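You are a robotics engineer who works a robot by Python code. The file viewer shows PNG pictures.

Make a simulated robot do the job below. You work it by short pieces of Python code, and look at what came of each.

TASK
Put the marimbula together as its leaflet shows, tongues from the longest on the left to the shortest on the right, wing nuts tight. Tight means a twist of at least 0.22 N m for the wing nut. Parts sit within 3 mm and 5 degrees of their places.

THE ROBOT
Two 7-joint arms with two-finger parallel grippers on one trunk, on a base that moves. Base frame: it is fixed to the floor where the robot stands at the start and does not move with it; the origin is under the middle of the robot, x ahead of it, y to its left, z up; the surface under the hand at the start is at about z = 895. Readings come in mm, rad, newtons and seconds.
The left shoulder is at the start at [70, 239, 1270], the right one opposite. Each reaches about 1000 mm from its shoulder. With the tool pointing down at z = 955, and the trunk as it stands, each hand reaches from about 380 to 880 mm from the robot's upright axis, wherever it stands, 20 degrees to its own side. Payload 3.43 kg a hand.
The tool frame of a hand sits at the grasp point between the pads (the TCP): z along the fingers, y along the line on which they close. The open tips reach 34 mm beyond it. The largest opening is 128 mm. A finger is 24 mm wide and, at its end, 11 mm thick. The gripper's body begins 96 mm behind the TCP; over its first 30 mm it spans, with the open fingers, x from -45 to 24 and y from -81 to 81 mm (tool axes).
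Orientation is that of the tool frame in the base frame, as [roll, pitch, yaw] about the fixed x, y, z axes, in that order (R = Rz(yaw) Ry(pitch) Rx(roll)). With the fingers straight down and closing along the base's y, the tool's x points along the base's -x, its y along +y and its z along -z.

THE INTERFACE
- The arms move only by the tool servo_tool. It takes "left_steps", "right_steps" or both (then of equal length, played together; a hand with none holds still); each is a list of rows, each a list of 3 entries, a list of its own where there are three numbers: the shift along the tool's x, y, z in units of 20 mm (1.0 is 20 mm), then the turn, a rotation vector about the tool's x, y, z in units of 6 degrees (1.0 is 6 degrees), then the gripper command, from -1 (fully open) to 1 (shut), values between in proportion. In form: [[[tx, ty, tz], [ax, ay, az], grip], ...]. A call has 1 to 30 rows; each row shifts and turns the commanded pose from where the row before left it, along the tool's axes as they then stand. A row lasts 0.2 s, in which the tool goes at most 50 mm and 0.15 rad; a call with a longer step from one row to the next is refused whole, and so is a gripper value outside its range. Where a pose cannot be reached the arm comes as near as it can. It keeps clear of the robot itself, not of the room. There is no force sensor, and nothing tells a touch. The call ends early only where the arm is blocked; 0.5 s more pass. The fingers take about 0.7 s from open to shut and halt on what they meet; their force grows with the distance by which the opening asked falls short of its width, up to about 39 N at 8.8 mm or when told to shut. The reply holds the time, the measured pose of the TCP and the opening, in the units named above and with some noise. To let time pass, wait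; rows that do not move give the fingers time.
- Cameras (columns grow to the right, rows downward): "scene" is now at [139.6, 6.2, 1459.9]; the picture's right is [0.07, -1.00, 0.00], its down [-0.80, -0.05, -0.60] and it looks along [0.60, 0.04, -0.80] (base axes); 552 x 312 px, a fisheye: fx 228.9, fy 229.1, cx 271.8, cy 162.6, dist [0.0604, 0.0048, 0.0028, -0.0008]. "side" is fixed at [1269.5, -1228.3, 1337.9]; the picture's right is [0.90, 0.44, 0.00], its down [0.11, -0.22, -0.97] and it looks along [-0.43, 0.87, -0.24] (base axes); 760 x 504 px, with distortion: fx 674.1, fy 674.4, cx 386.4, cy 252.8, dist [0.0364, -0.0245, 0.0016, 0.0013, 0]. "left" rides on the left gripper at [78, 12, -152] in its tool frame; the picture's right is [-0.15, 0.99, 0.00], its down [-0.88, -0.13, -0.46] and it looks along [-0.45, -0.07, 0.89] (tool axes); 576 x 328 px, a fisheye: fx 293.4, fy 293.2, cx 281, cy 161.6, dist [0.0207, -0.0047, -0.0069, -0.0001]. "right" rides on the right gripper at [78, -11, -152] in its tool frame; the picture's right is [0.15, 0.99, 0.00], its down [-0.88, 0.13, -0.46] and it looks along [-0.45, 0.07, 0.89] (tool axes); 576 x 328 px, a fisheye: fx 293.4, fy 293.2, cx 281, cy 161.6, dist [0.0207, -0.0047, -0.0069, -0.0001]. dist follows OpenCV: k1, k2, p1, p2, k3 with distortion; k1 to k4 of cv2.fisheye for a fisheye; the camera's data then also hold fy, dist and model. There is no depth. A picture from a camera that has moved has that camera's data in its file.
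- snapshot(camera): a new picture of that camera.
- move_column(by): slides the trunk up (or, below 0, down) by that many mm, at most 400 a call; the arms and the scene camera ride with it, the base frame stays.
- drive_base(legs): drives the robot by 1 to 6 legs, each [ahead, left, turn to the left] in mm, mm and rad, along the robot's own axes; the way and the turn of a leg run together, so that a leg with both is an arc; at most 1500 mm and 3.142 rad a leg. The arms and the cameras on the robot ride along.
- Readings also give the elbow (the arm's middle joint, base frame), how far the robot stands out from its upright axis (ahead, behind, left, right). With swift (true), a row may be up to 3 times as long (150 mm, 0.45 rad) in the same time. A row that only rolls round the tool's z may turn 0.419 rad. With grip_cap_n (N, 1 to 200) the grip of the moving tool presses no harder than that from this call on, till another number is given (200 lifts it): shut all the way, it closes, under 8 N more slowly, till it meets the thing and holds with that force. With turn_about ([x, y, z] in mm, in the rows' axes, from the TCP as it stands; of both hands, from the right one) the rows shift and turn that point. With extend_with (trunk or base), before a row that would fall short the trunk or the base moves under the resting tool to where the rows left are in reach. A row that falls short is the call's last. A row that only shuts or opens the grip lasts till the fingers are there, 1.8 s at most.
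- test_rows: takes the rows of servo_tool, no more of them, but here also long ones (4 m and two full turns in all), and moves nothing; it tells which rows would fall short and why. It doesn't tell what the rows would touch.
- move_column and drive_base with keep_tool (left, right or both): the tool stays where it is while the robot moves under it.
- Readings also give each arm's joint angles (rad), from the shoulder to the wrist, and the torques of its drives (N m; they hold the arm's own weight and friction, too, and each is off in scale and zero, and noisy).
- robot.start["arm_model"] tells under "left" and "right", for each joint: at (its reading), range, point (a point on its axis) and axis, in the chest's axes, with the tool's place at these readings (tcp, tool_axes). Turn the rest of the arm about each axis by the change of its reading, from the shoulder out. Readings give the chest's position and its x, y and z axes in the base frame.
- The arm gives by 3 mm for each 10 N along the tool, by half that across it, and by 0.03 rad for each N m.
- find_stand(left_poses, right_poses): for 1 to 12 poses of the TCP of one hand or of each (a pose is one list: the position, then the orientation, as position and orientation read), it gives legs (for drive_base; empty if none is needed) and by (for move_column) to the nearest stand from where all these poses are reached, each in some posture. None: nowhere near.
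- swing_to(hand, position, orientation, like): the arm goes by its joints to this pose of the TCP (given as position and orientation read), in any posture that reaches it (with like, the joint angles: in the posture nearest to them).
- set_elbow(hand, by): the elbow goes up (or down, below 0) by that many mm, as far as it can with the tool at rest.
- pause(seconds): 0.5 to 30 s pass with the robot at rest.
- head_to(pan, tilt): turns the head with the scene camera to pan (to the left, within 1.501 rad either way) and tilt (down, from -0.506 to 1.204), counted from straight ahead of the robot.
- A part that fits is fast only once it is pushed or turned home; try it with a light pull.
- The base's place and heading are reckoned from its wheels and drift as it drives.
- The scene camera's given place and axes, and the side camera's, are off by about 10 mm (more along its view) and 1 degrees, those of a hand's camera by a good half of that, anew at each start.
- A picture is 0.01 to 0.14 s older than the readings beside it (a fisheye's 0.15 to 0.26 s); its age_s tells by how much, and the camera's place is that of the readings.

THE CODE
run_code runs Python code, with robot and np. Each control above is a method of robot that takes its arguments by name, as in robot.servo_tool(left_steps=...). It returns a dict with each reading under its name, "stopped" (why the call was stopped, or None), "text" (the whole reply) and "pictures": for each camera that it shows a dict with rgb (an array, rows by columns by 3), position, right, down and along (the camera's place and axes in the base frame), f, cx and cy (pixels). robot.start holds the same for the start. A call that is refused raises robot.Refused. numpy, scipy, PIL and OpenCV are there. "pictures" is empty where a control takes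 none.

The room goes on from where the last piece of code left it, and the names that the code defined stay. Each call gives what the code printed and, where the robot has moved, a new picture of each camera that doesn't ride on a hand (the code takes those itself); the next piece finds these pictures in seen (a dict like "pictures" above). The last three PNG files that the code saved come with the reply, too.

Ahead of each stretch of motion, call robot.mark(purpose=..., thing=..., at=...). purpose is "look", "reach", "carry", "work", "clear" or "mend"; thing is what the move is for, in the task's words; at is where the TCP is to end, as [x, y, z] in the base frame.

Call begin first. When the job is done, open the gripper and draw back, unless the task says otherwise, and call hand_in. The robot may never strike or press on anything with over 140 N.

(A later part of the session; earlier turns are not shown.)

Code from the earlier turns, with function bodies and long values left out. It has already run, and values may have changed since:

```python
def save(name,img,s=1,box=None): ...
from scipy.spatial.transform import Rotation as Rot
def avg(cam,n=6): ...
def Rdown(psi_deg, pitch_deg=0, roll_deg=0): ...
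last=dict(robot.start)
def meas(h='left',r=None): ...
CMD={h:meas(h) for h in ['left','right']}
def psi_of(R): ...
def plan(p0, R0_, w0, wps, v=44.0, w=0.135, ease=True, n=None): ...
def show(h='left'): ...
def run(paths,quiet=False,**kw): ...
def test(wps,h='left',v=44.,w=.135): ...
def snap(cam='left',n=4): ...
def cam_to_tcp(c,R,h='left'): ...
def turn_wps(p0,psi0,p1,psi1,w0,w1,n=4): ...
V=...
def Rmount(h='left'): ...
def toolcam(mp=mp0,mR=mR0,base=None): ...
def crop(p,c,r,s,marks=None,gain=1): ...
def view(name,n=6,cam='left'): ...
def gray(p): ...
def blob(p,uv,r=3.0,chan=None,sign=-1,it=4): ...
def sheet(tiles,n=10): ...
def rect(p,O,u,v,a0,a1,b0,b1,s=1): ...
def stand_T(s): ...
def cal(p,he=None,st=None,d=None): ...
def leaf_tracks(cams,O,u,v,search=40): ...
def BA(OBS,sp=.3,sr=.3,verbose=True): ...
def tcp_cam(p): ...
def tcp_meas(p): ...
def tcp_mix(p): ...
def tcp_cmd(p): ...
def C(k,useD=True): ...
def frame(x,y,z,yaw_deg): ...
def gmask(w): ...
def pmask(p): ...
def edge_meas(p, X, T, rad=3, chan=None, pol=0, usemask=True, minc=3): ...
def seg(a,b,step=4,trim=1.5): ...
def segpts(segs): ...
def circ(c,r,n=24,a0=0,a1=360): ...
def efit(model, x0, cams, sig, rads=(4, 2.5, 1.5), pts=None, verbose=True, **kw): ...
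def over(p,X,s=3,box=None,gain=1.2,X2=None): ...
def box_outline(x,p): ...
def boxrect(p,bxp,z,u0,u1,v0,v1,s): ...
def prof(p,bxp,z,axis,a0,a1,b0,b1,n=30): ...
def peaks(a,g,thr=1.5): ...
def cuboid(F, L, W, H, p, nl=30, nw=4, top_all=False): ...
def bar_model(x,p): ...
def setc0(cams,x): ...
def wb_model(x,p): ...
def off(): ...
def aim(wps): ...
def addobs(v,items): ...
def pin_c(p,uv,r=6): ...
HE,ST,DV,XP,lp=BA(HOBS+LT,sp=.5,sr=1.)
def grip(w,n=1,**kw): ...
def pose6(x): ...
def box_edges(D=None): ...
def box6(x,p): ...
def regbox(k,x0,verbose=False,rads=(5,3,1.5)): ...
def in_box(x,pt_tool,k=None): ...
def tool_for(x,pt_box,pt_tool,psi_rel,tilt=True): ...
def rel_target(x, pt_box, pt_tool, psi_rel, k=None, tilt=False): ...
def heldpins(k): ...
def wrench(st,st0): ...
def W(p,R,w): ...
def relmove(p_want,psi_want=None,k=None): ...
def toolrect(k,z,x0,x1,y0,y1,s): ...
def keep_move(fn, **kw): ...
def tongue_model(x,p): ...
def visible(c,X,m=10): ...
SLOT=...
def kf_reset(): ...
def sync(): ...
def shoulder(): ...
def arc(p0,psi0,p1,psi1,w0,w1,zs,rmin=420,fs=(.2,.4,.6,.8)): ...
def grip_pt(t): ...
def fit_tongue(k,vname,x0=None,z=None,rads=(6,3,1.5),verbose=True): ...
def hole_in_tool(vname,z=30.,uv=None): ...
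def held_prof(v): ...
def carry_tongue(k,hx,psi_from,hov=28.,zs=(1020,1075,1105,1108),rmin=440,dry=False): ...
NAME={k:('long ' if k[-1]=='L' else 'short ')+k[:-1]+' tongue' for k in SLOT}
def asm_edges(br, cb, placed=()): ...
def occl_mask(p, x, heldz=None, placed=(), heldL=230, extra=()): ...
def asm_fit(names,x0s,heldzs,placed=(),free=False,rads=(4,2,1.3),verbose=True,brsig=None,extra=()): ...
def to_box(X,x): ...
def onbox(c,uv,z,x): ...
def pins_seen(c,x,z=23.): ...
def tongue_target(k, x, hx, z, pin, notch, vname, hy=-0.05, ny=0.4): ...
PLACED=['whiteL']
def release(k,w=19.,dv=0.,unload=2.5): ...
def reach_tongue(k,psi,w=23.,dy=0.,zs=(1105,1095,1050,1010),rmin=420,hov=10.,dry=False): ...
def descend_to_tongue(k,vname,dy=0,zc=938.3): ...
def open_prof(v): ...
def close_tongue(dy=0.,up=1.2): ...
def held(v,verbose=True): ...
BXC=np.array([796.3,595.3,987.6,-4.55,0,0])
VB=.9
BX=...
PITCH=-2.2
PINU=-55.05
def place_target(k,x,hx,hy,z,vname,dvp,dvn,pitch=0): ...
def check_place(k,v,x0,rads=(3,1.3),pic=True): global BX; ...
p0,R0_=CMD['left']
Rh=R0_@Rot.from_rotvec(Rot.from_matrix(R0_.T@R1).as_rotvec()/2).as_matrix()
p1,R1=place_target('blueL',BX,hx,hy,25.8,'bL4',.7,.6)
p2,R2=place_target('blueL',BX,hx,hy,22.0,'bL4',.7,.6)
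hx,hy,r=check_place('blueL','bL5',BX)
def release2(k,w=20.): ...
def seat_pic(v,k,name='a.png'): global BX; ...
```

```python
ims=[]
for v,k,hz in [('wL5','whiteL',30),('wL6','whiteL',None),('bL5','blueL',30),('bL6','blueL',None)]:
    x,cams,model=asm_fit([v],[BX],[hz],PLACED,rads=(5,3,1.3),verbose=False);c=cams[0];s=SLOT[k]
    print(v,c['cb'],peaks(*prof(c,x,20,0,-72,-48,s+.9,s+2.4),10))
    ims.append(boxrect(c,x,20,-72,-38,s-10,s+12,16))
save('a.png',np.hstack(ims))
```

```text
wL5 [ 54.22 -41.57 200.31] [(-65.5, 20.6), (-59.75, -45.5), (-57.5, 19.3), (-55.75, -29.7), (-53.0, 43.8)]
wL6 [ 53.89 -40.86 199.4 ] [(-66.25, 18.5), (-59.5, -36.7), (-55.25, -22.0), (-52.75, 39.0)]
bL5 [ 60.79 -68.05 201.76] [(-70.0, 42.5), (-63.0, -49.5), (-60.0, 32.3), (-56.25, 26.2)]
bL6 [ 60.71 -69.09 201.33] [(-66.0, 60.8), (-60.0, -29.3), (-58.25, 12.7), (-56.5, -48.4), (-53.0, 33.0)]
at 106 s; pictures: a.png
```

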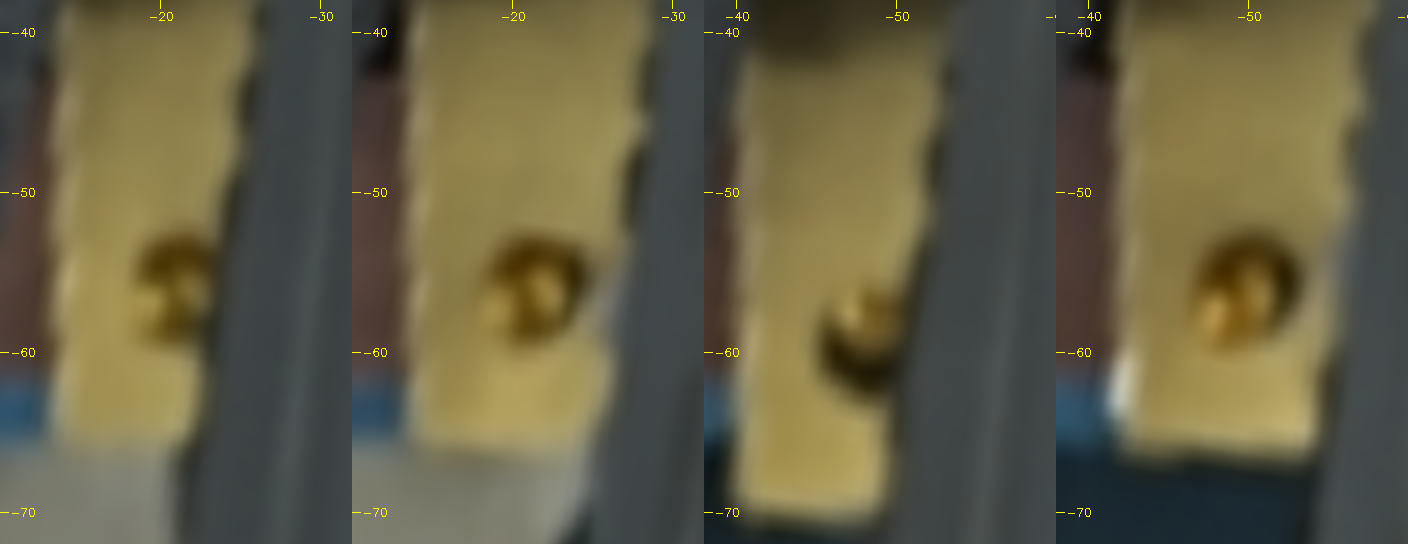

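```python
def carry_tongue(k,hx,psi_from,hov=29.,zs=(1020,1075,1105,1108),rmin=440,dry=False):
    o,Rb=pose6(BXC);Rt=Rb@Rdown(0,PITCH);pt=o+Rb@np.array([PINU,SLOT[k]+VB,hov])-Rt@np.array([hx,0,34]);p,R=CMD['left'];psi1=BXC[3]
    top=pt.copy();top[2]=1098
    wps=[(p+[0,0,25],R,0)]+arc(p,psi_from,top,psi1,0,0,zs,rmin=rmin,fs=(.15,.38,.6,.82))
    wps[-1]=(wps[-1][0],Rdown(psi1+(psi_from-psi1)*.08),0)
    wps+=[(top,Rt,0),(pt+[0,0,20],Rt,0)]
    path=plan(p,R,0,wps);path=path[:-1]+[(pt+[0,0,h],Rt,0) for h in (17,9,4,1.5,0)]
    t=test(wps+[(pt,Rt,0)])
    if dry or 'every row' not in t['text']: print([np.round(w[0]) for w in wps]);return False
    robot.mark(purpose='carry',thing=NAME[k],at=[float(a) for a in pt-[0,0,hov-22]])
    run({'left':path});sync();return True
def pick(k,tag,psi,w=25.,dy=0.,zc=938.5,**kw):
    if not reach_tongue(k,psi,w,dy,**kw): return None
    view(tag+'0');save('c.png',V[tag+'0']['rgb'],2)
    descend_to_tongue(k,tag+'0',dy,zc);view(tag+'1');open_prof(tag+'1');print(wrench(last,V[tag+'0']['state']))
    close_tongue(-dy*.5);view(tag+'2');hx,hy=held(tag+'2')
    if not 14<last['left_grip_width']<15.6: print('GRIP?');return None
    return hx
def near(psi,ref): return ref+(psi-ref+180)%360-180
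BXC=np.array([796.6,595.7,987.2,-4.6,0,0]);VB=.8
k='greenL';hx=pick(k,'gL',-88.7)
if hx and carry_tongue(k,hx,psi_of(CMD['left'][1])):
    hx,hy,r=check_place(k,'gL3',BXC,(6,3,1.3))
```

```text
22 every row is in reach
left t 111.7 pos [493.1 -81.4 949.9] psi -88.52 err [-0.36 -1.7  -0.4 ] rot [-0.06  0.09  0.18] grip 25.6 q [ 1.09  0.29 -1.7   2.08 -2.1   1.57  0.87] elb [726.5, 165.6, 1206.2] tq [21.15, -0.14, 5.75, 2.85, 0.06, 0.07, 0.33]
greenL hole [491.81 -50.24 910.3 ] fit [491.8  -50.21 -88.68  15.66]
left t 112.7 pos [493.6 -77.5 940.3] psi -88.52 err [0.7  0.36 1.8 ] rot [-0.05  0.08  0.31] grip 25.5 q [ 1.08  0.3  -1.71  2.08 -2.12  1.56  0.87] elb [723.0, 171.6, 1198.4] tq [18.55, -0.28, 4.35, 2.11, 0.14, -0.28, 0.27]
 sides [(-7.25, 37.8), (8.75, -41.8)]
[-1.26 -1.02 -5.93  0.06  0.02 -0.06]
left t 113.4 pos [493.6 -77.6 940.3] psi -88.64 err [0.7  0.26 0.6 ] rot [-0.05  0.02  0.2 ] grip 14.5 q [ 1.08  0.3  -1.71  2.08 -2.12  1.56  0.87] elb [725.3, 167.5, 1197.8] tq [18.94, 0.21, 4.29, 2.11, 0.04, -0.4, 0.29]
held gL2 hole x -27.71 [-27.82 -27.48 -27.82] y [0.59 0.74] w [15.88 16.03] grip 14.5
22 every row is in reach
left t 119.5 pos [ 765.   521.9 1048.2] psi -4.70 err [ 0.57  1.06 -0.91] rot [ 0.26  0.01 -0.11] grip 14.9 q [ 1.15  1.87 -1.63  1.99 -1.63  1.13  0.63] elb [527.2, 696.1, 1439.6] tq [1.66, 12.17, 6.81, -0.04, -0.05, -0.02, 0.41]
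held gL3 hole x -27.71 [-27.63 -27.52 -27.97] y [0.21 0.27] w [16.69 16.58] grip 14.9
 box [796.03 596.36 986.79  -4.67   2.96   4.46] 
 hole/grip/notch (u,dv,z): [-54.     1.39  28.5  -26.31   1.33  27.54  61.93   1.2   24.49] | pins n 6 u -55.02 dv 1.15
at 120 s; pictures: scene, side, c.png, a.png
```

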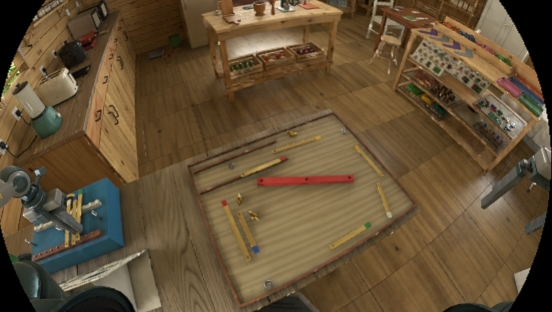

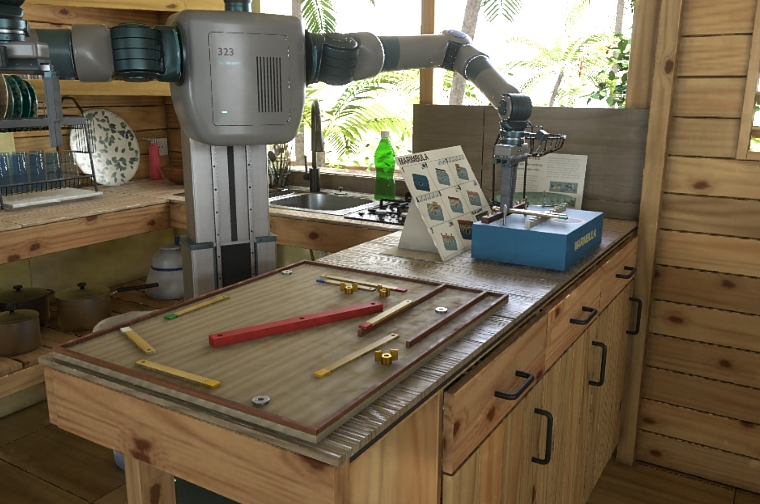

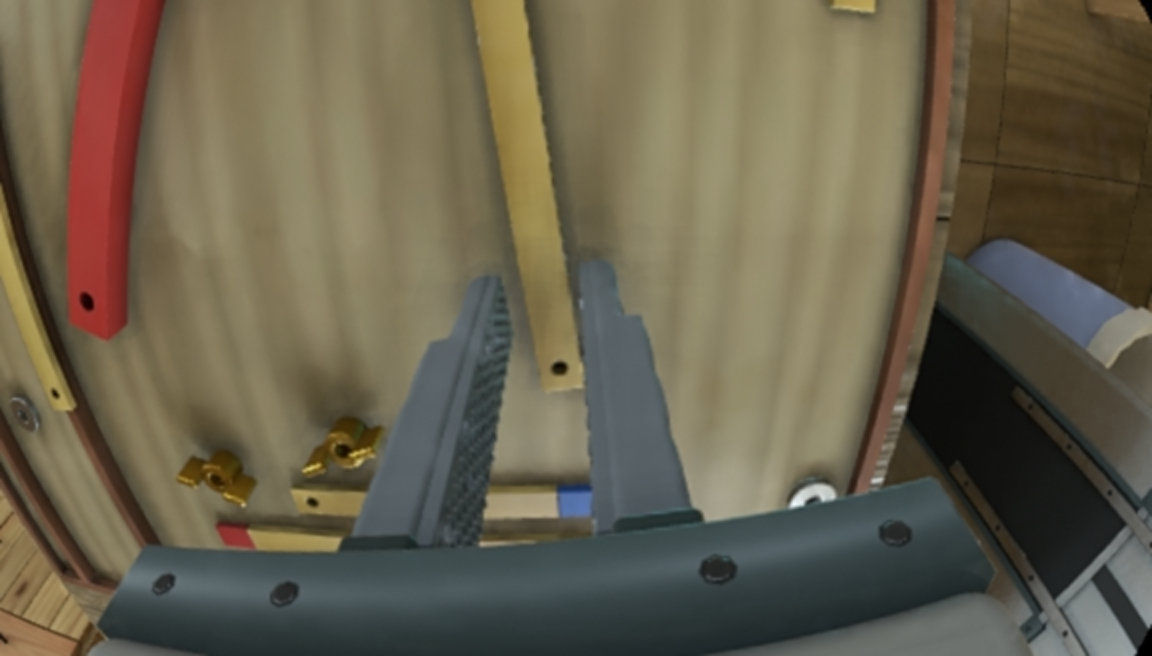

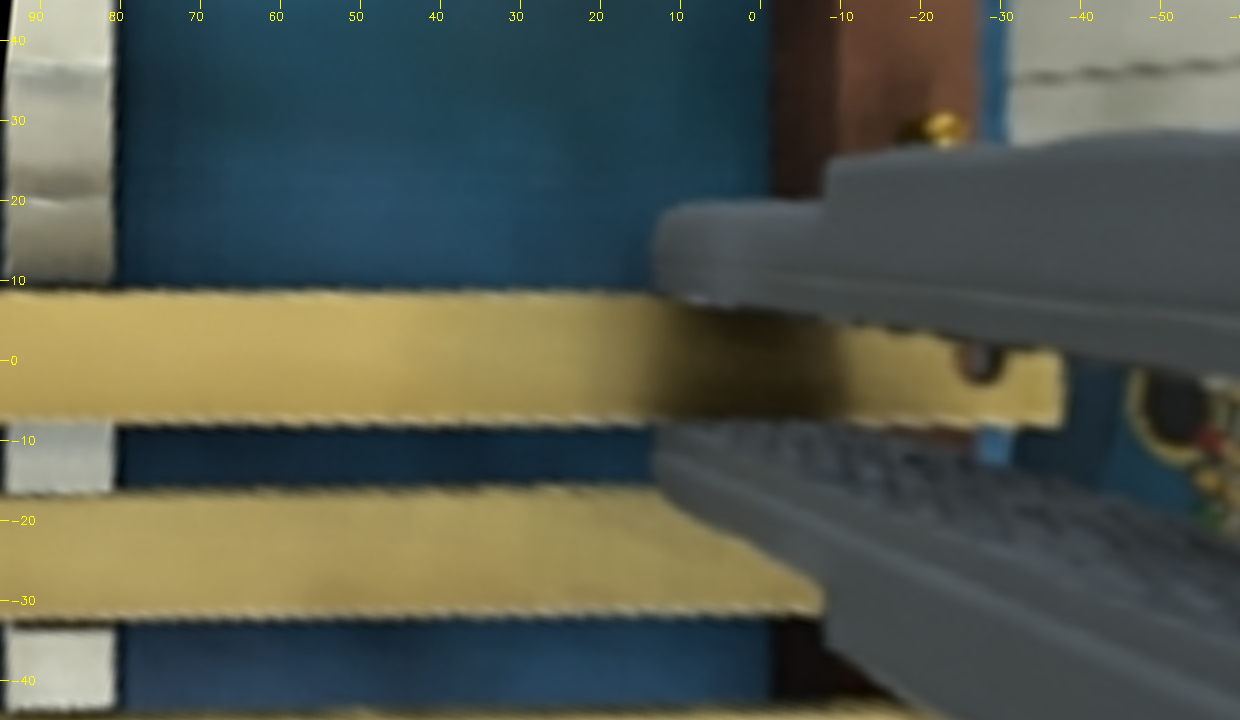

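```python
PINU=-54.8
def lower(k,v,hx,hy,z=22.0,gain=.8,dvp=.8,dvn=.6):
    p0,R0_=CMD['left'];p2,R2=place_target(k,BX,hx,hy,z,v,dvp,dvn)
    p2[:2]=p0[:2]+gain*(p2[:2]-p0[:2]);R2=Rot.from_rotvec(Rot.from_matrix(R2@R0_.T).as_rotvec()*gain).as_matrix()@R0_
    dz=p0[2]-p2[2];f=lambda h:np.r_[p2[:2],p0[2]-h]
    run({'left':[(f(dz*a),R2,0) for a in (.15,.45,.75,1)]})
lower(k,'gL3',hx,hy)
_,_,r=check_place(k,'gL4',BX);print(in_box(BX,[hx,0,34])-[0,SLOT[k],0],wrench(last,V['gL3']['state']))
```

```text
left t 120.8 pos [ 763.7  521.5 1042.8] psi -4.70 err [-0.16  0.94  0.23] rot [ 0.24  0.01 -0.09] grip 14.9 q [ 1.15  1.87 -1.64  1.99 -1.64  1.11  0.64] elb [534.0, 692.4, 1438.7] tq [0.77, 11.08, 6.55, -1.67, 0.0, -0.09, 0.34]
held gL4 hole x -28.40 [-28.93 -28.27 -28.  ] y [0.18 0.25] w [16.59 16.54] grip 14.9
 box [796.55 596.86 987.1   -4.67   2.26   4.05] 
 hole/grip/notch (u,dv,z): [-56.41   0.34  22.78 -28.02   0.28  21.79  59.52   0.15  18.73] | pins n 6 u -55.04 dv 0.89
[-55.71   0.44  22.76] [ 4.    2.13 -2.76 -0.58  0.93 -0.03]
at 121 s; pictures: scene, side, a.png
```

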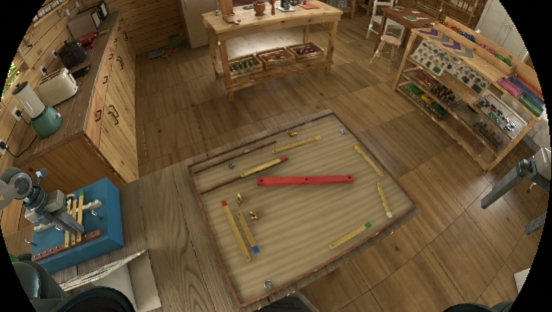

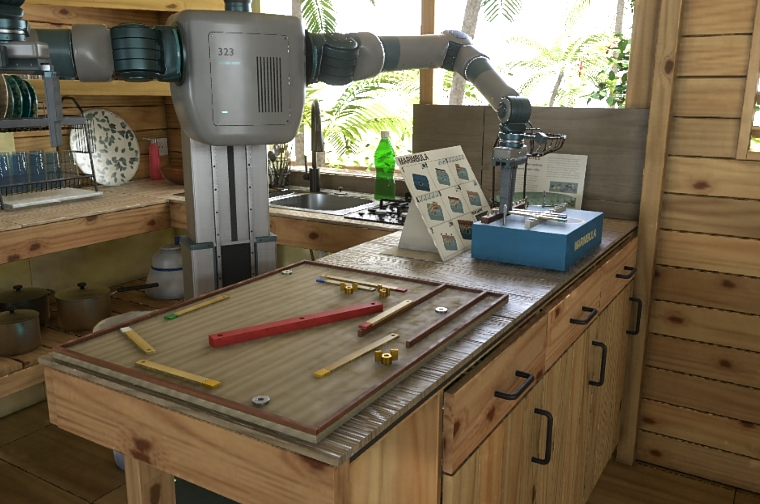

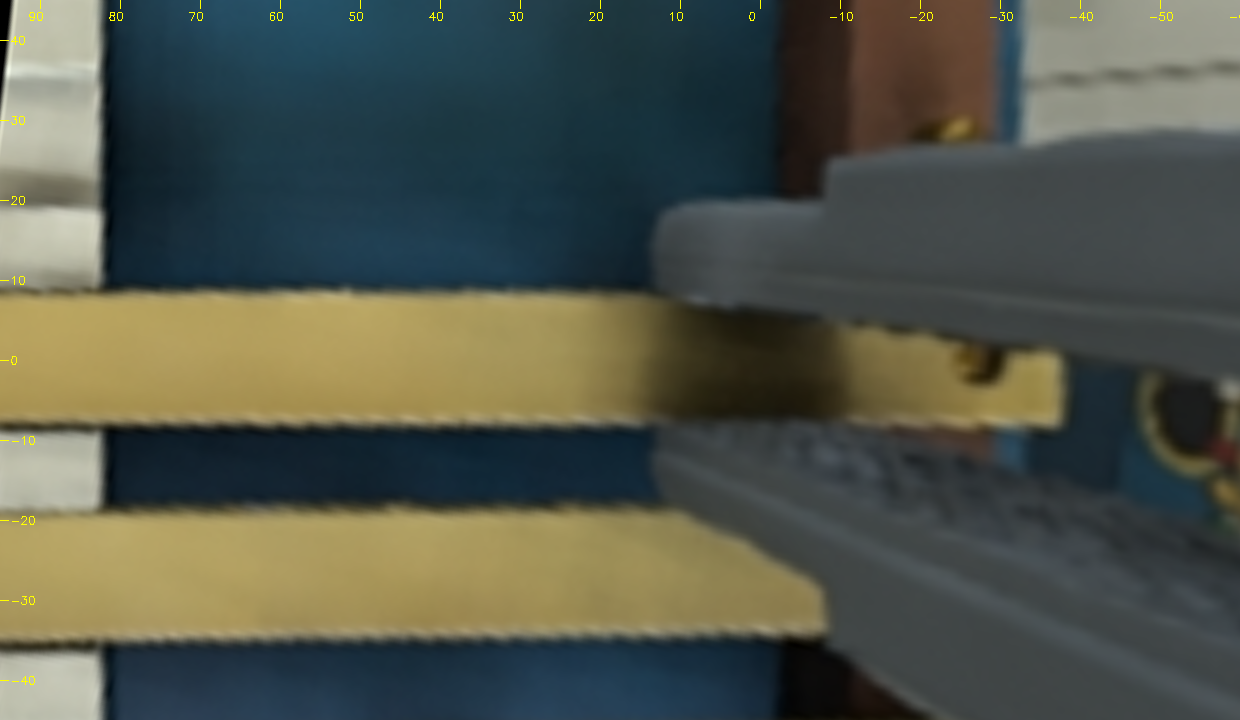

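```python
release2(k);seat_pic('gL5',k,'b.png')
def seated(v,k):
    c=C(v);s=SLOT[k];a,g=prof(c,BX,20,0,-72,-60,s+.9,s+3);d=np.gradient(g,a);e=a[np.abs(d).argmax()];print(' end at',e);return -67.3<e<-63.3
if seated('gL5',k):
    k='yellowL';hx=pick(k,'yL',-98.7,zs=(1105,1095,1050,1015))
    if hx and carry_tongue(k,hx,psi_of(CMD['left'][1])):
        hx,hy,r=check_place(k,'yL3',BXC,(6,3,1.3))
```

```text
left t 121.6 pos [ 763.8  521.4 1043. ] psi -4.70 err [-0.06  0.84  0.43] rot [ 0.18  0.01 -0.09] grip 19.7 q [ 1.15  1.87 -1.64  1.99 -1.63  1.11  0.64] elb [534.0, 692.4, 1438.7] tq [1.72, 13.36, 6.73, -0.72, -0.08, 0.05, 0.4]
 end/hole [(-67.5, 43.4), (-59.75, -34.5), (-57.5, 16.7), (-54.5, -24.6), (-52.75, 37.6)] 
 sides at notch [(-86.5, -60.9), (-85.25, 13.8), (-69.75, -90.9), (-68.25, 123.7)] 
 sides mid [(-86.5, 73.4), (-71.0, 13.0), (-69.75, -84.8)]
 end at -67.25
22 every row is in reach
left t 127.9 pos [ 786.  -248.8  948.1] psi -98.43 err [ 1.18  0.77 -2.2 ] rot [0.24 0.06 0.27] grip 24.8 q [ 1.24  0.09 -1.53  0.91 -1.84  1.38 -0.29] elb [705.6, 75.0, 1261.6] tq [29.33, -0.92, 4.38, 1.37, 0.04, -0.23, 0.38]
yellowL hole [ 787.94 -219.95  910.3 ] fit [ 787.99 -219.92  -98.77   15.88]
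left t 129.0 pos [ 783.4 -249.1  941. ] psi -98.95 err [0.57 0.05 2.5 ] rot [ 0.36 -0.04  0.05] grip 24.5 q [ 1.23  0.08 -1.54  0.9  -1.85  1.36 -0.29] elb [705.5, 73.3, 1258.2] tq [27.65, -1.91, 3.61, 0.92, -0.11, -0.55, 0.34]
 sides [(-8.5, 40.3), (7.5, -36.1)]
[ 0.97 -2.34 -4.02  0.26  0.03 -0.04]
left t 129.6 pos [ 783.8 -249.3  941.1] psi -98.72 err [ 0.97 -0.15  1.4 ] rot [ 0.24 -0.03  0.27] grip 14.9 q [ 1.23  0.09 -1.54  0.9  -1.85  1.36 -0.29] elb [705.9, 75.7, 1256.3] tq [28.1, -2.58, 3.36, 0.84, 0.03, -0.27, 0.39]
held yL2 hole x -28.25 [-28.1  -27.55 -29.1 ] y [ 0.04 -0.1 ] w [16.07 15.92] grip 14.9
22 every row is in reach
left t 135.7 pos [ 763.6  494.9 1047.5] psi -4.87 err [ 0.62  2.03 -1.59] rot [ 0.08 -0.14 -0.27] grip 14.9 q [ 1.14  1.84 -1.59  2.04 -1.65  1.15  0.72] elb [542.0, 686.7, 1435.3] tq [2.88, 11.46, 6.39, -0.19, -0.05, 0.09, 0.39]
held yL3 hole x -28.12 [-27.83 -27.52 -29.03] y [0.15 0.05] w [16.67 16.62] grip 14.9
 box [796.06 596.77 987.19  -4.74   1.63   0.41] 
 hole/grip/notch (u,dv,z): [-53.27   1.91  27.5  -25.16   1.83  26.5   62.66   1.6   23.37] | pins n 5 u -54.91 dv 0.67
at 136 s; pictures: scene, side, b.png, c.png, a.png
```

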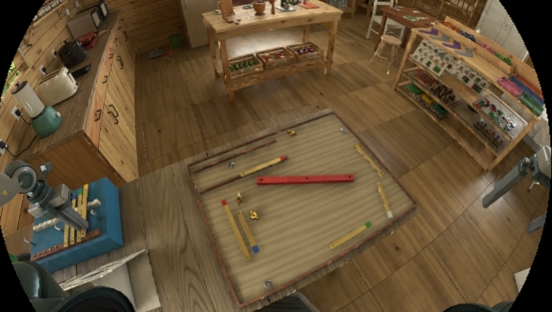

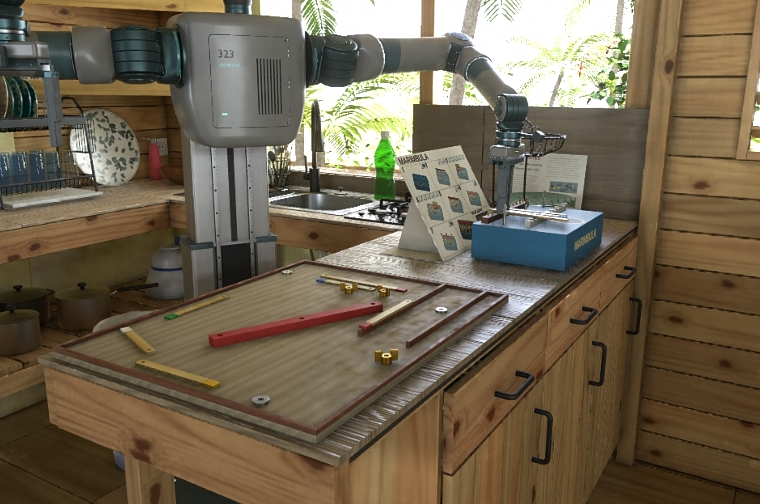

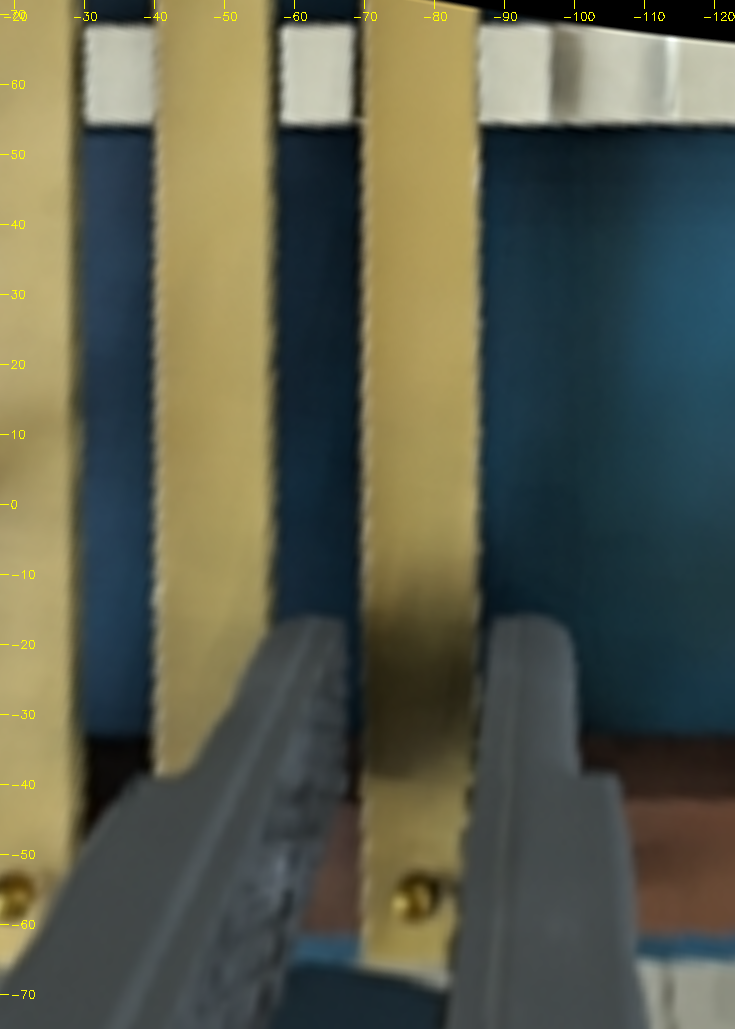

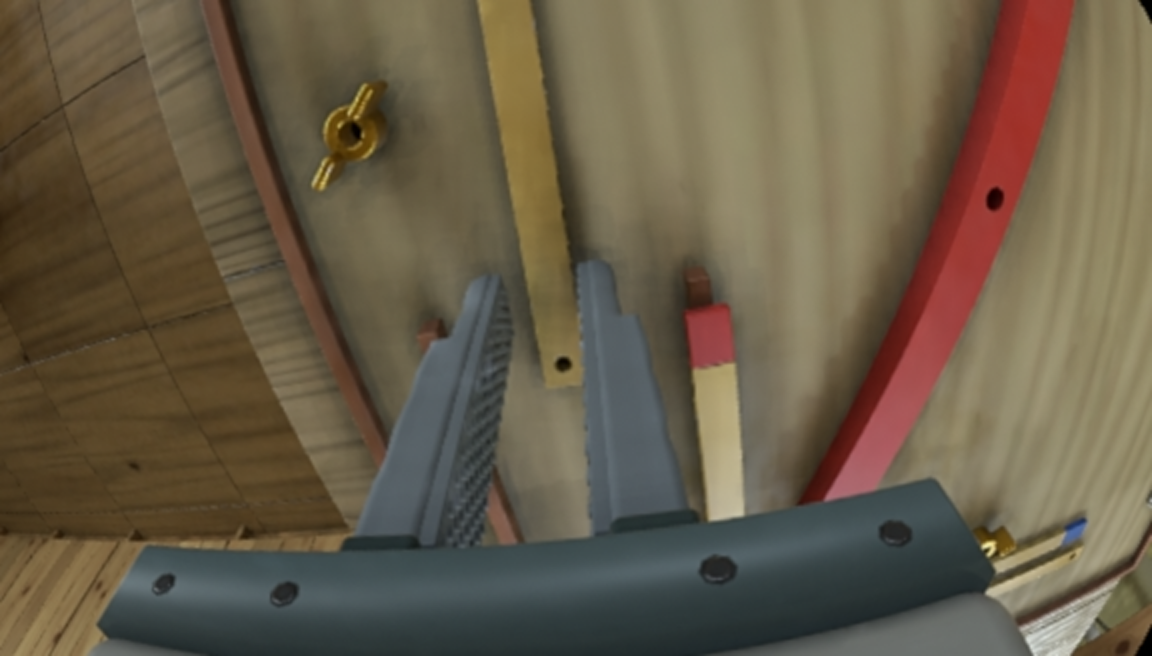

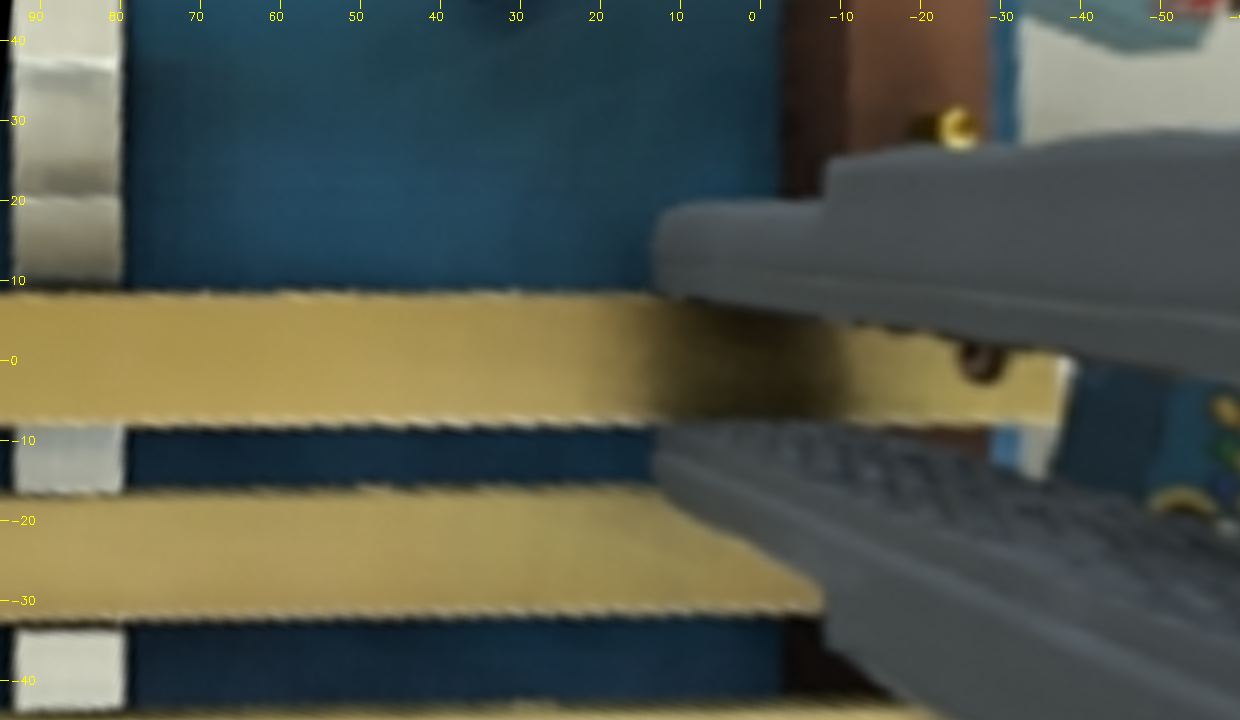

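```python
def seated(v,k):
    c=C(v);s=SLOT[k];a,g=prof(c,BX,20,0,-58,-47,s-.3,s+1.5);d=np.gradient(g,a);d[a<-55.0]=0;e=a[d.argmax()];print(' hole front edge at',e,d.max());return -53.8<e<-50.3
def status(k,v,hx,hy):
    check_place(k,v,BX);r=in_box(BX,[[hx,hy*.5,34],[hx+116,hy,34]])-[0,SLOT[k],0];print(' -> hole',r[0],'notch',r[1]);return r
hx=-27.7
lower(k,'yL3',hx,hy,z=24.3,gain=.55);r=status(k,'yL4',hx,hy)
if abs(r[0,0]-PINU)<1.6 and abs(r[0,1]-.8)<1.6:
    lower(k,'yL4',hx,hy,z=21.7,gain=.8);r=status(k,'yL5',hx,hy);print(wrench(last,V['yL3']['state']))
```

```text
left t 137.1 pos [ 760.2  493.8 1045.3] psi -4.87 err [-1.81  1.21 -0.45] rot [ 0.19 -0.14 -0.29] grip 14.9 q [ 1.13  1.84 -1.6   2.04 -1.65  1.15  0.72] elb [540.6, 686.0, 1433.4] tq [2.73, 11.3, 6.68, -0.14, -0.02, -0.01, 0.35]
held yL4 hole x -28.11 [-27.78 -27.52 -29.03] y [0.12 0.05] w [16.62 16.63] grip 14.9
 box [794.79 596.59 988.11  -4.74   3.76   0.94] 
 hole/grip/notch (u,dv,z): [-55.31   0.94  24.57 -27.22   0.86  23.58  60.61   0.62  20.5 ] | pins n 5 u -54.66 dv 0.32
 -> hole [-54.91   0.93  24.55] notch [61.02  0.61 20.49]
left t 138.3 pos [ 763.1  493.5 1043. ] psi -4.35 err [1.02 0.99 0.11] rot [ 0.15 -0.02  0.18] grip 14.9 q [ 1.13  1.84 -1.61  2.04 -1.66  1.14  0.73] elb [537.9, 687.6, 1431.0] tq [2.42, 11.97, 6.29, -1.05, 0.0, -0.02, 0.42]
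held yL5 hole x -28.92 [-28.85 -28.02 -29.89] y [0.13 0.06] w [16.63 16.6 ] grip 14.9
 box [797.47 596.79 987.25  -4.6    3.2    2.47] 
 hole/grip/notch (u,dv,z): [-56.22   0.27  23.07 -27.31   0.37  22.04  59.71   0.71  18.95] | pins n 5 u -55.12 dv 0.83
 -> hole [-55.     0.27  23.03] notch [60.93  0.71 18.91]
[ 1.31  1.62 -0.89 -0.47  0.26  0.06]
at 138 s; pictures: scene, side, a.png
```

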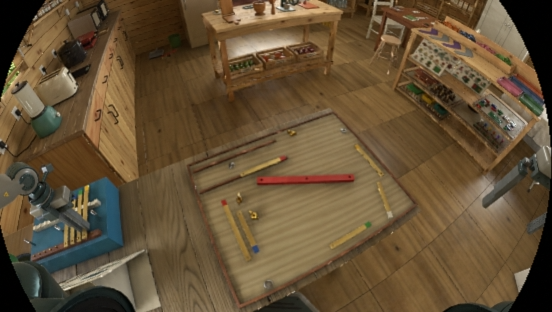

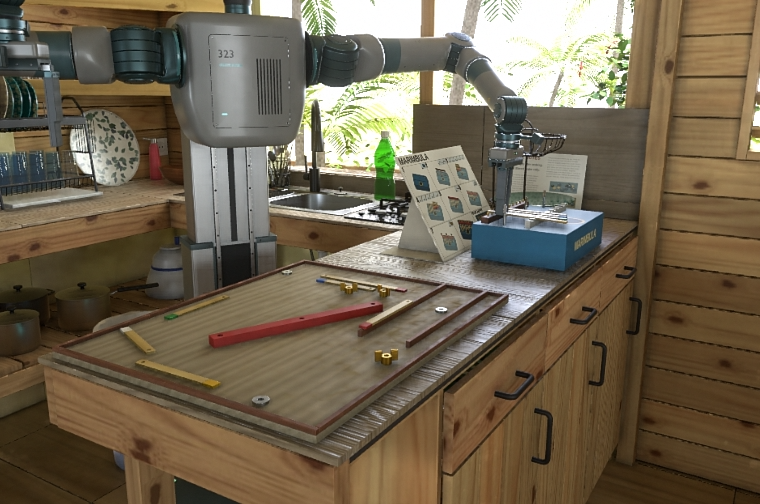

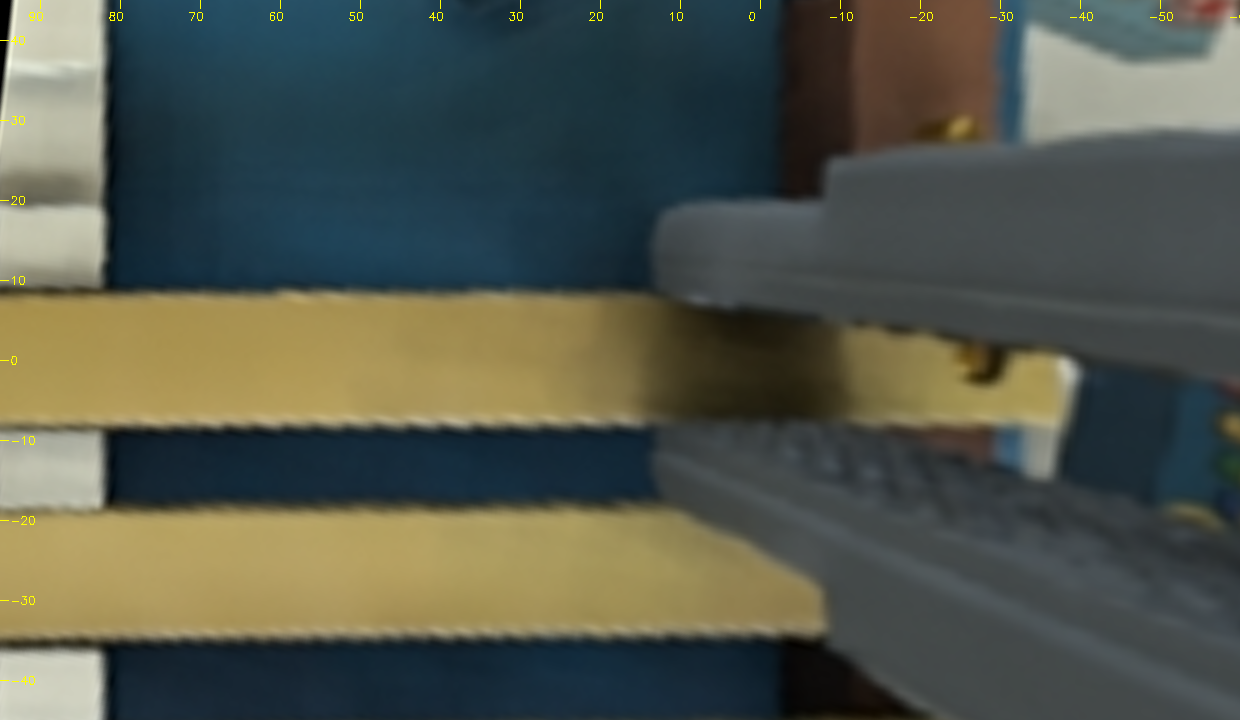

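```python
release2(k);seat_pic('yL6',k,'b.png')
def held2(v):
    held(v);tc=toolcam(HE['p'],HE['R'],V[v])
    a,g=prof(tc,[0,0,30,0],0,0,-48,-16,-1.5,-.3);d=np.gradient(g,a)
    f=a[np.where((a>-31)&(a<-21),d,-1e9).argmax()];b=a[np.where((a>f-7)&(a<f-4.8),-d,-1e9).argmax()];return (f+b)/2
if seated('yL6',k):
    k='redL';hx=pick(k,'rL',-4.1,w=24,dy=-1.3,rmin=400)
    if hx and carry_tongue(k,hx,psi_of(CMD['left'][1]),zs=(1020,1080,1108,1108),rmin=400):
        _,hy,r=check_place(k,'rL3',BXC,(6,3,1.3));hx=held2('rL3');print(hx)
```

```text
left t 139.0 pos [ 763.1  493.7 1043.2] psi -4.35 err [1.02 1.19 0.31] rot [0.15 0.04 0.18] grip 19.7 q [ 1.13  1.84 -1.6   2.04 -1.65  1.14  0.73] elb [542.3, 689.7, 1435.8] tq [3.45, 12.54, 6.95, -0.53, -0.11, 0.07, 0.42]
 end/hole [(-59.75, -28.5), (-57.5, 25.8), (-55.0, -25.2), (-53.0, 37.2)] 
 sides at notch [(-114.5, -69.9), (-99.25, 11.6), (-97.75, -97.9), (-96.5, 132.5)] 
 sides mid [(-114.5, 56.9), (-99.25, 14.2), (-98.0, -93.0)]
 hole front edge at -52.75 39.047732726960035
18 every row is in reach
left t 144.4 pos [510.1  54.7 950.4] psi -4.18 err [-0.18  1.65  0.1 ] rot [ 0.16  0.16 -0.08] grip 23.6 q [ 0.94  0.6  -1.65  2.39 -2.24  1.66  2.3 ] elb [734.7, 309.0, 1178.0] tq [16.95, 4.28, 4.57, 4.32, -0.08, -0.12, 0.33]
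redL hole [480.31  55.06 910.3 ] fit [480.29  55.04  -4.24  16.27]
left t 145.4 pos [511.2  52.5 940.1] psi -4.41 err [ 1.79 -0.29  1.6 ] rot [ 0.13 -0.03 -0.25] grip 23.5 q [ 0.93  0.6  -1.66  2.37 -2.27  1.64  2.29] elb [730.1, 311.5, 1175.0] tq [14.01, 4.45, 2.34, 2.52, 0.19, -0.51, 0.29]
 sides [(-6.25, 26.3), (-5.0, -12.3), (10.0, -48.2)]
[-1.12 -0.68 -9.83  0.07  0.19 -0.04]
left t 146.1 pos [511.2  52.2 940.1] psi -4.41 err [1.84 0.06 0.4 ] rot [ 0.13 -0.03 -0.25] grip 14.3 q [ 0.93  0.6  -1.66  2.37 -2.27  1.64  2.29] elb [731.8, 308.8, 1173.5] tq [14.76, 2.4, 3.16, 4.31, 0.02, -0.65, 0.4]
held rL2 hole x -30.05 [-30.25 -30.89 -29.02] y [0.2  0.29] w [16.58 16.43] grip 14.3
18 every row is in reach
left t 151.3 pos [ 762.3  464.  1048.5] psi -4.35 err [-0.23 -0.81 -0.52] rot [ 0.09 -0.03  0.24] grip 14.7 q [ 1.13  1.8  -1.57  2.08 -1.68  1.17  0.81] elb [554.9, 680.5, 1431.2] tq [3.76, 12.44, 6.51, -0.87, 0.09, -0.04, 0.41]
held rL3 hole x -29.95 [-30.01 -30.87 -28.96] y [0.1  0.25] w [16.54 16.6 ] grip 14.7
 box [796.11 595.69 987.96  -4.64   1.36  -2.04] 
 hole/grip/notch (u,dv,z): [-54.21  -0.14  28.   -24.29  -0.03  26.8   61.69   0.34  23.36] | pins n 5 u -54.44 dv 0.38
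held rL3 hole x -29.95 [-30.01 -30.87 -28.96] y [0.1  0.25] w [16.54 16.6 ] grip 14.7
-30.375
at 151 s; pictures: scene, side, b.png, c.png, a.png
```

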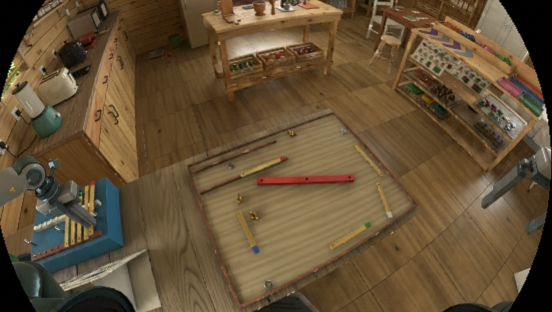

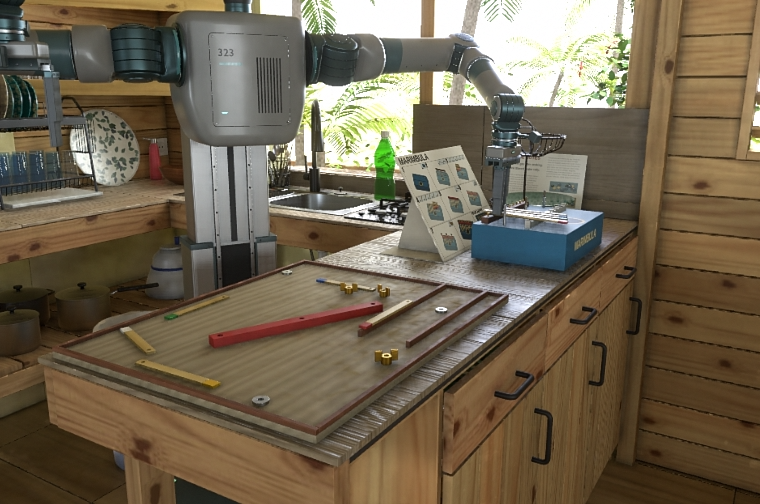

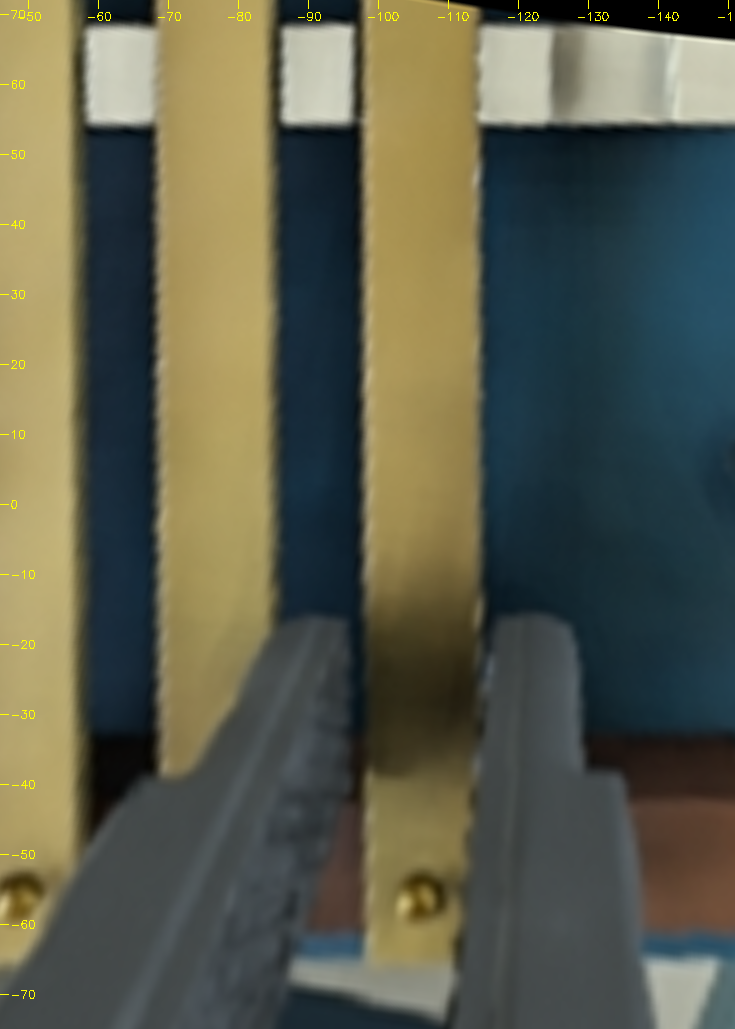

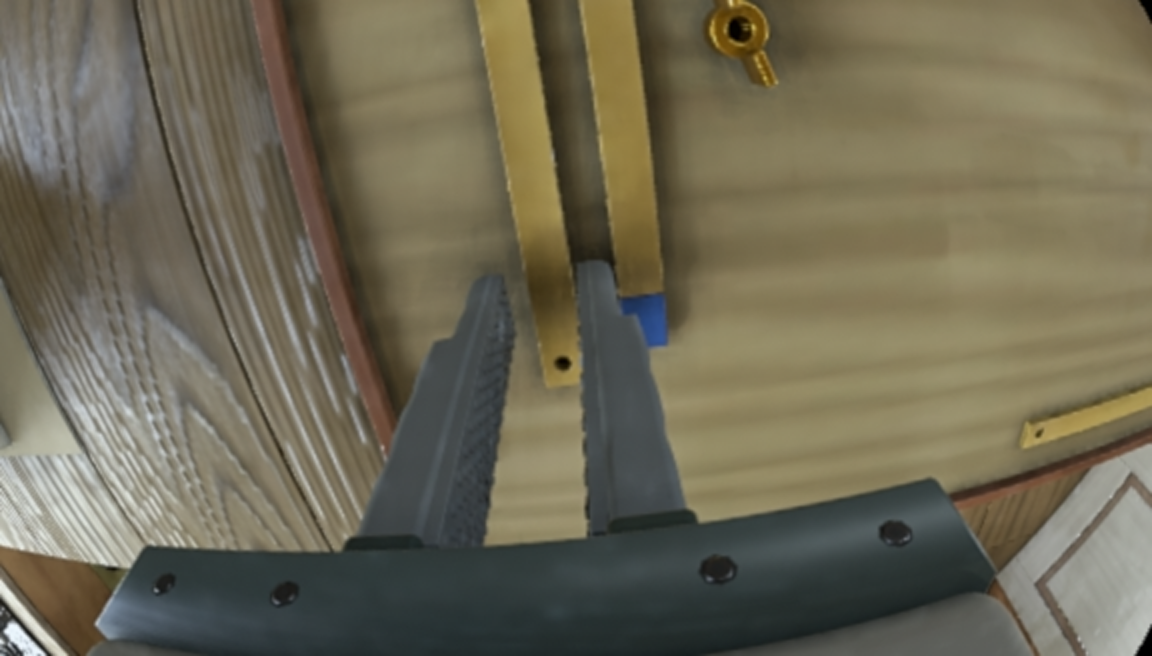

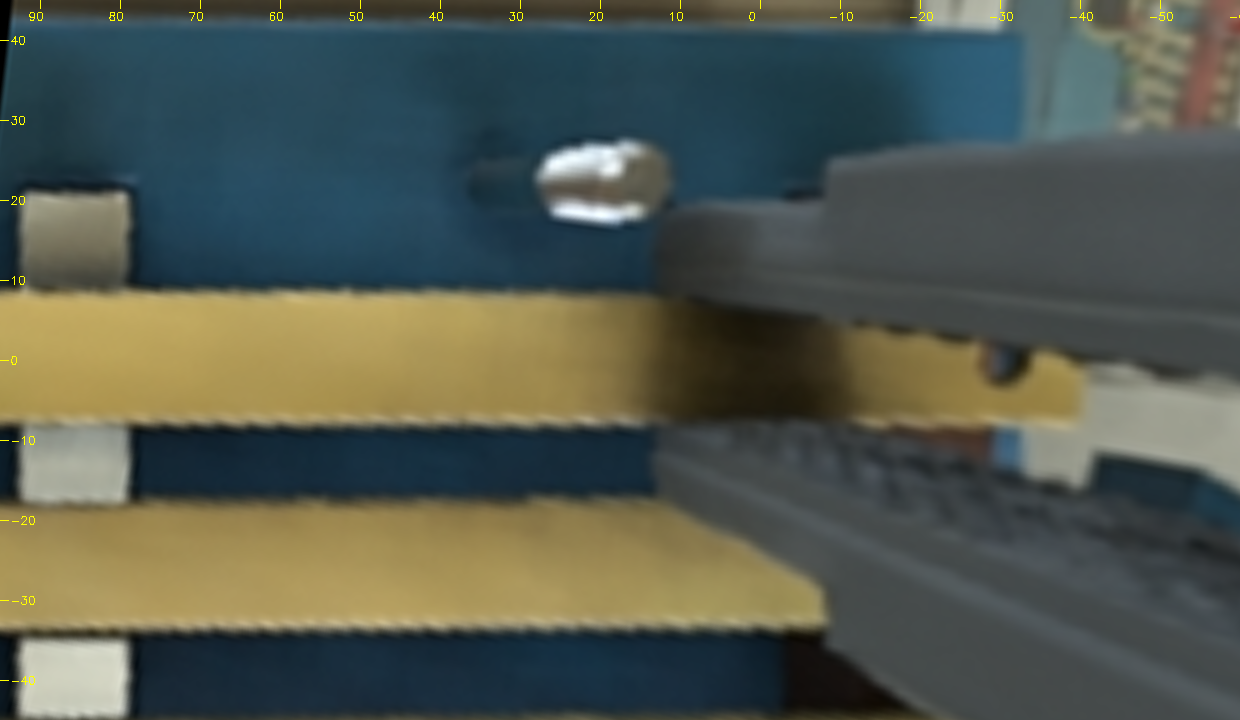

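```python
def lower(k,v,hx,hy,z=21.6,drift=(-.65,-.45),dvp=.7,dvn=.6):
    p0,R0_=CMD['left'];p2,R2=place_target(k,BX,hx,hy,z,v,dvp,dvn);o,Rb=pose6(BX)
    p2=p2-Rb@np.array([drift[0],drift[1],0]);R2=Rot.from_rotvec(Rot.from_matrix(R2@R0_.T).as_rotvec()*.8).as_matrix()@R0_
    dz=p0[2]-p2[2];f=lambda h:np.r_[p2[:2],p0[2]-h]
    run({'left':[(f(dz*a),R2,0) for a in (.15,.45,.75,1)]})
lower(k,'rL3',hx,hy,dvp=.5);r=status(k,'rL4',hx,hy);print(wrench(last,V['rL3']['state']))
```

```text
left t 152.4 pos [ 762.6  466.1 1042.7] psi -4.35 err [-0.44  0.41  0.12] rot [ 0.08 -0.03  0.38] grip 14.7 q [ 1.12  1.8  -1.58  2.07 -1.68  1.15  0.81] elb [556.4, 680.9, 1428.9] tq [3.99, 12.31, 6.28, -0.87, 0.02, -0.17, 0.39]
held rL4 hole x -29.97 [-30.13 -30.86 -28.92] y [0.13 0.24] w [16.6  16.57] grip 14.7
 box [796.59 597.27 987.25  -4.64   2.    -3.3 ] 
 hole/grip/notch (u,dv,z): [-54.43   0.36  23.06 -24.49   0.47  21.83  61.47   0.84  18.27] | pins n 5 u -54.60 dv 0.37
 -> hole [-54.84   0.36  23.08] notch [61.06  0.85 18.29]
[ 0.15 -0.16 -1.1  -0.02 -0.09 -0.02]
at 152 s; pictures: scene, side, a.png
```

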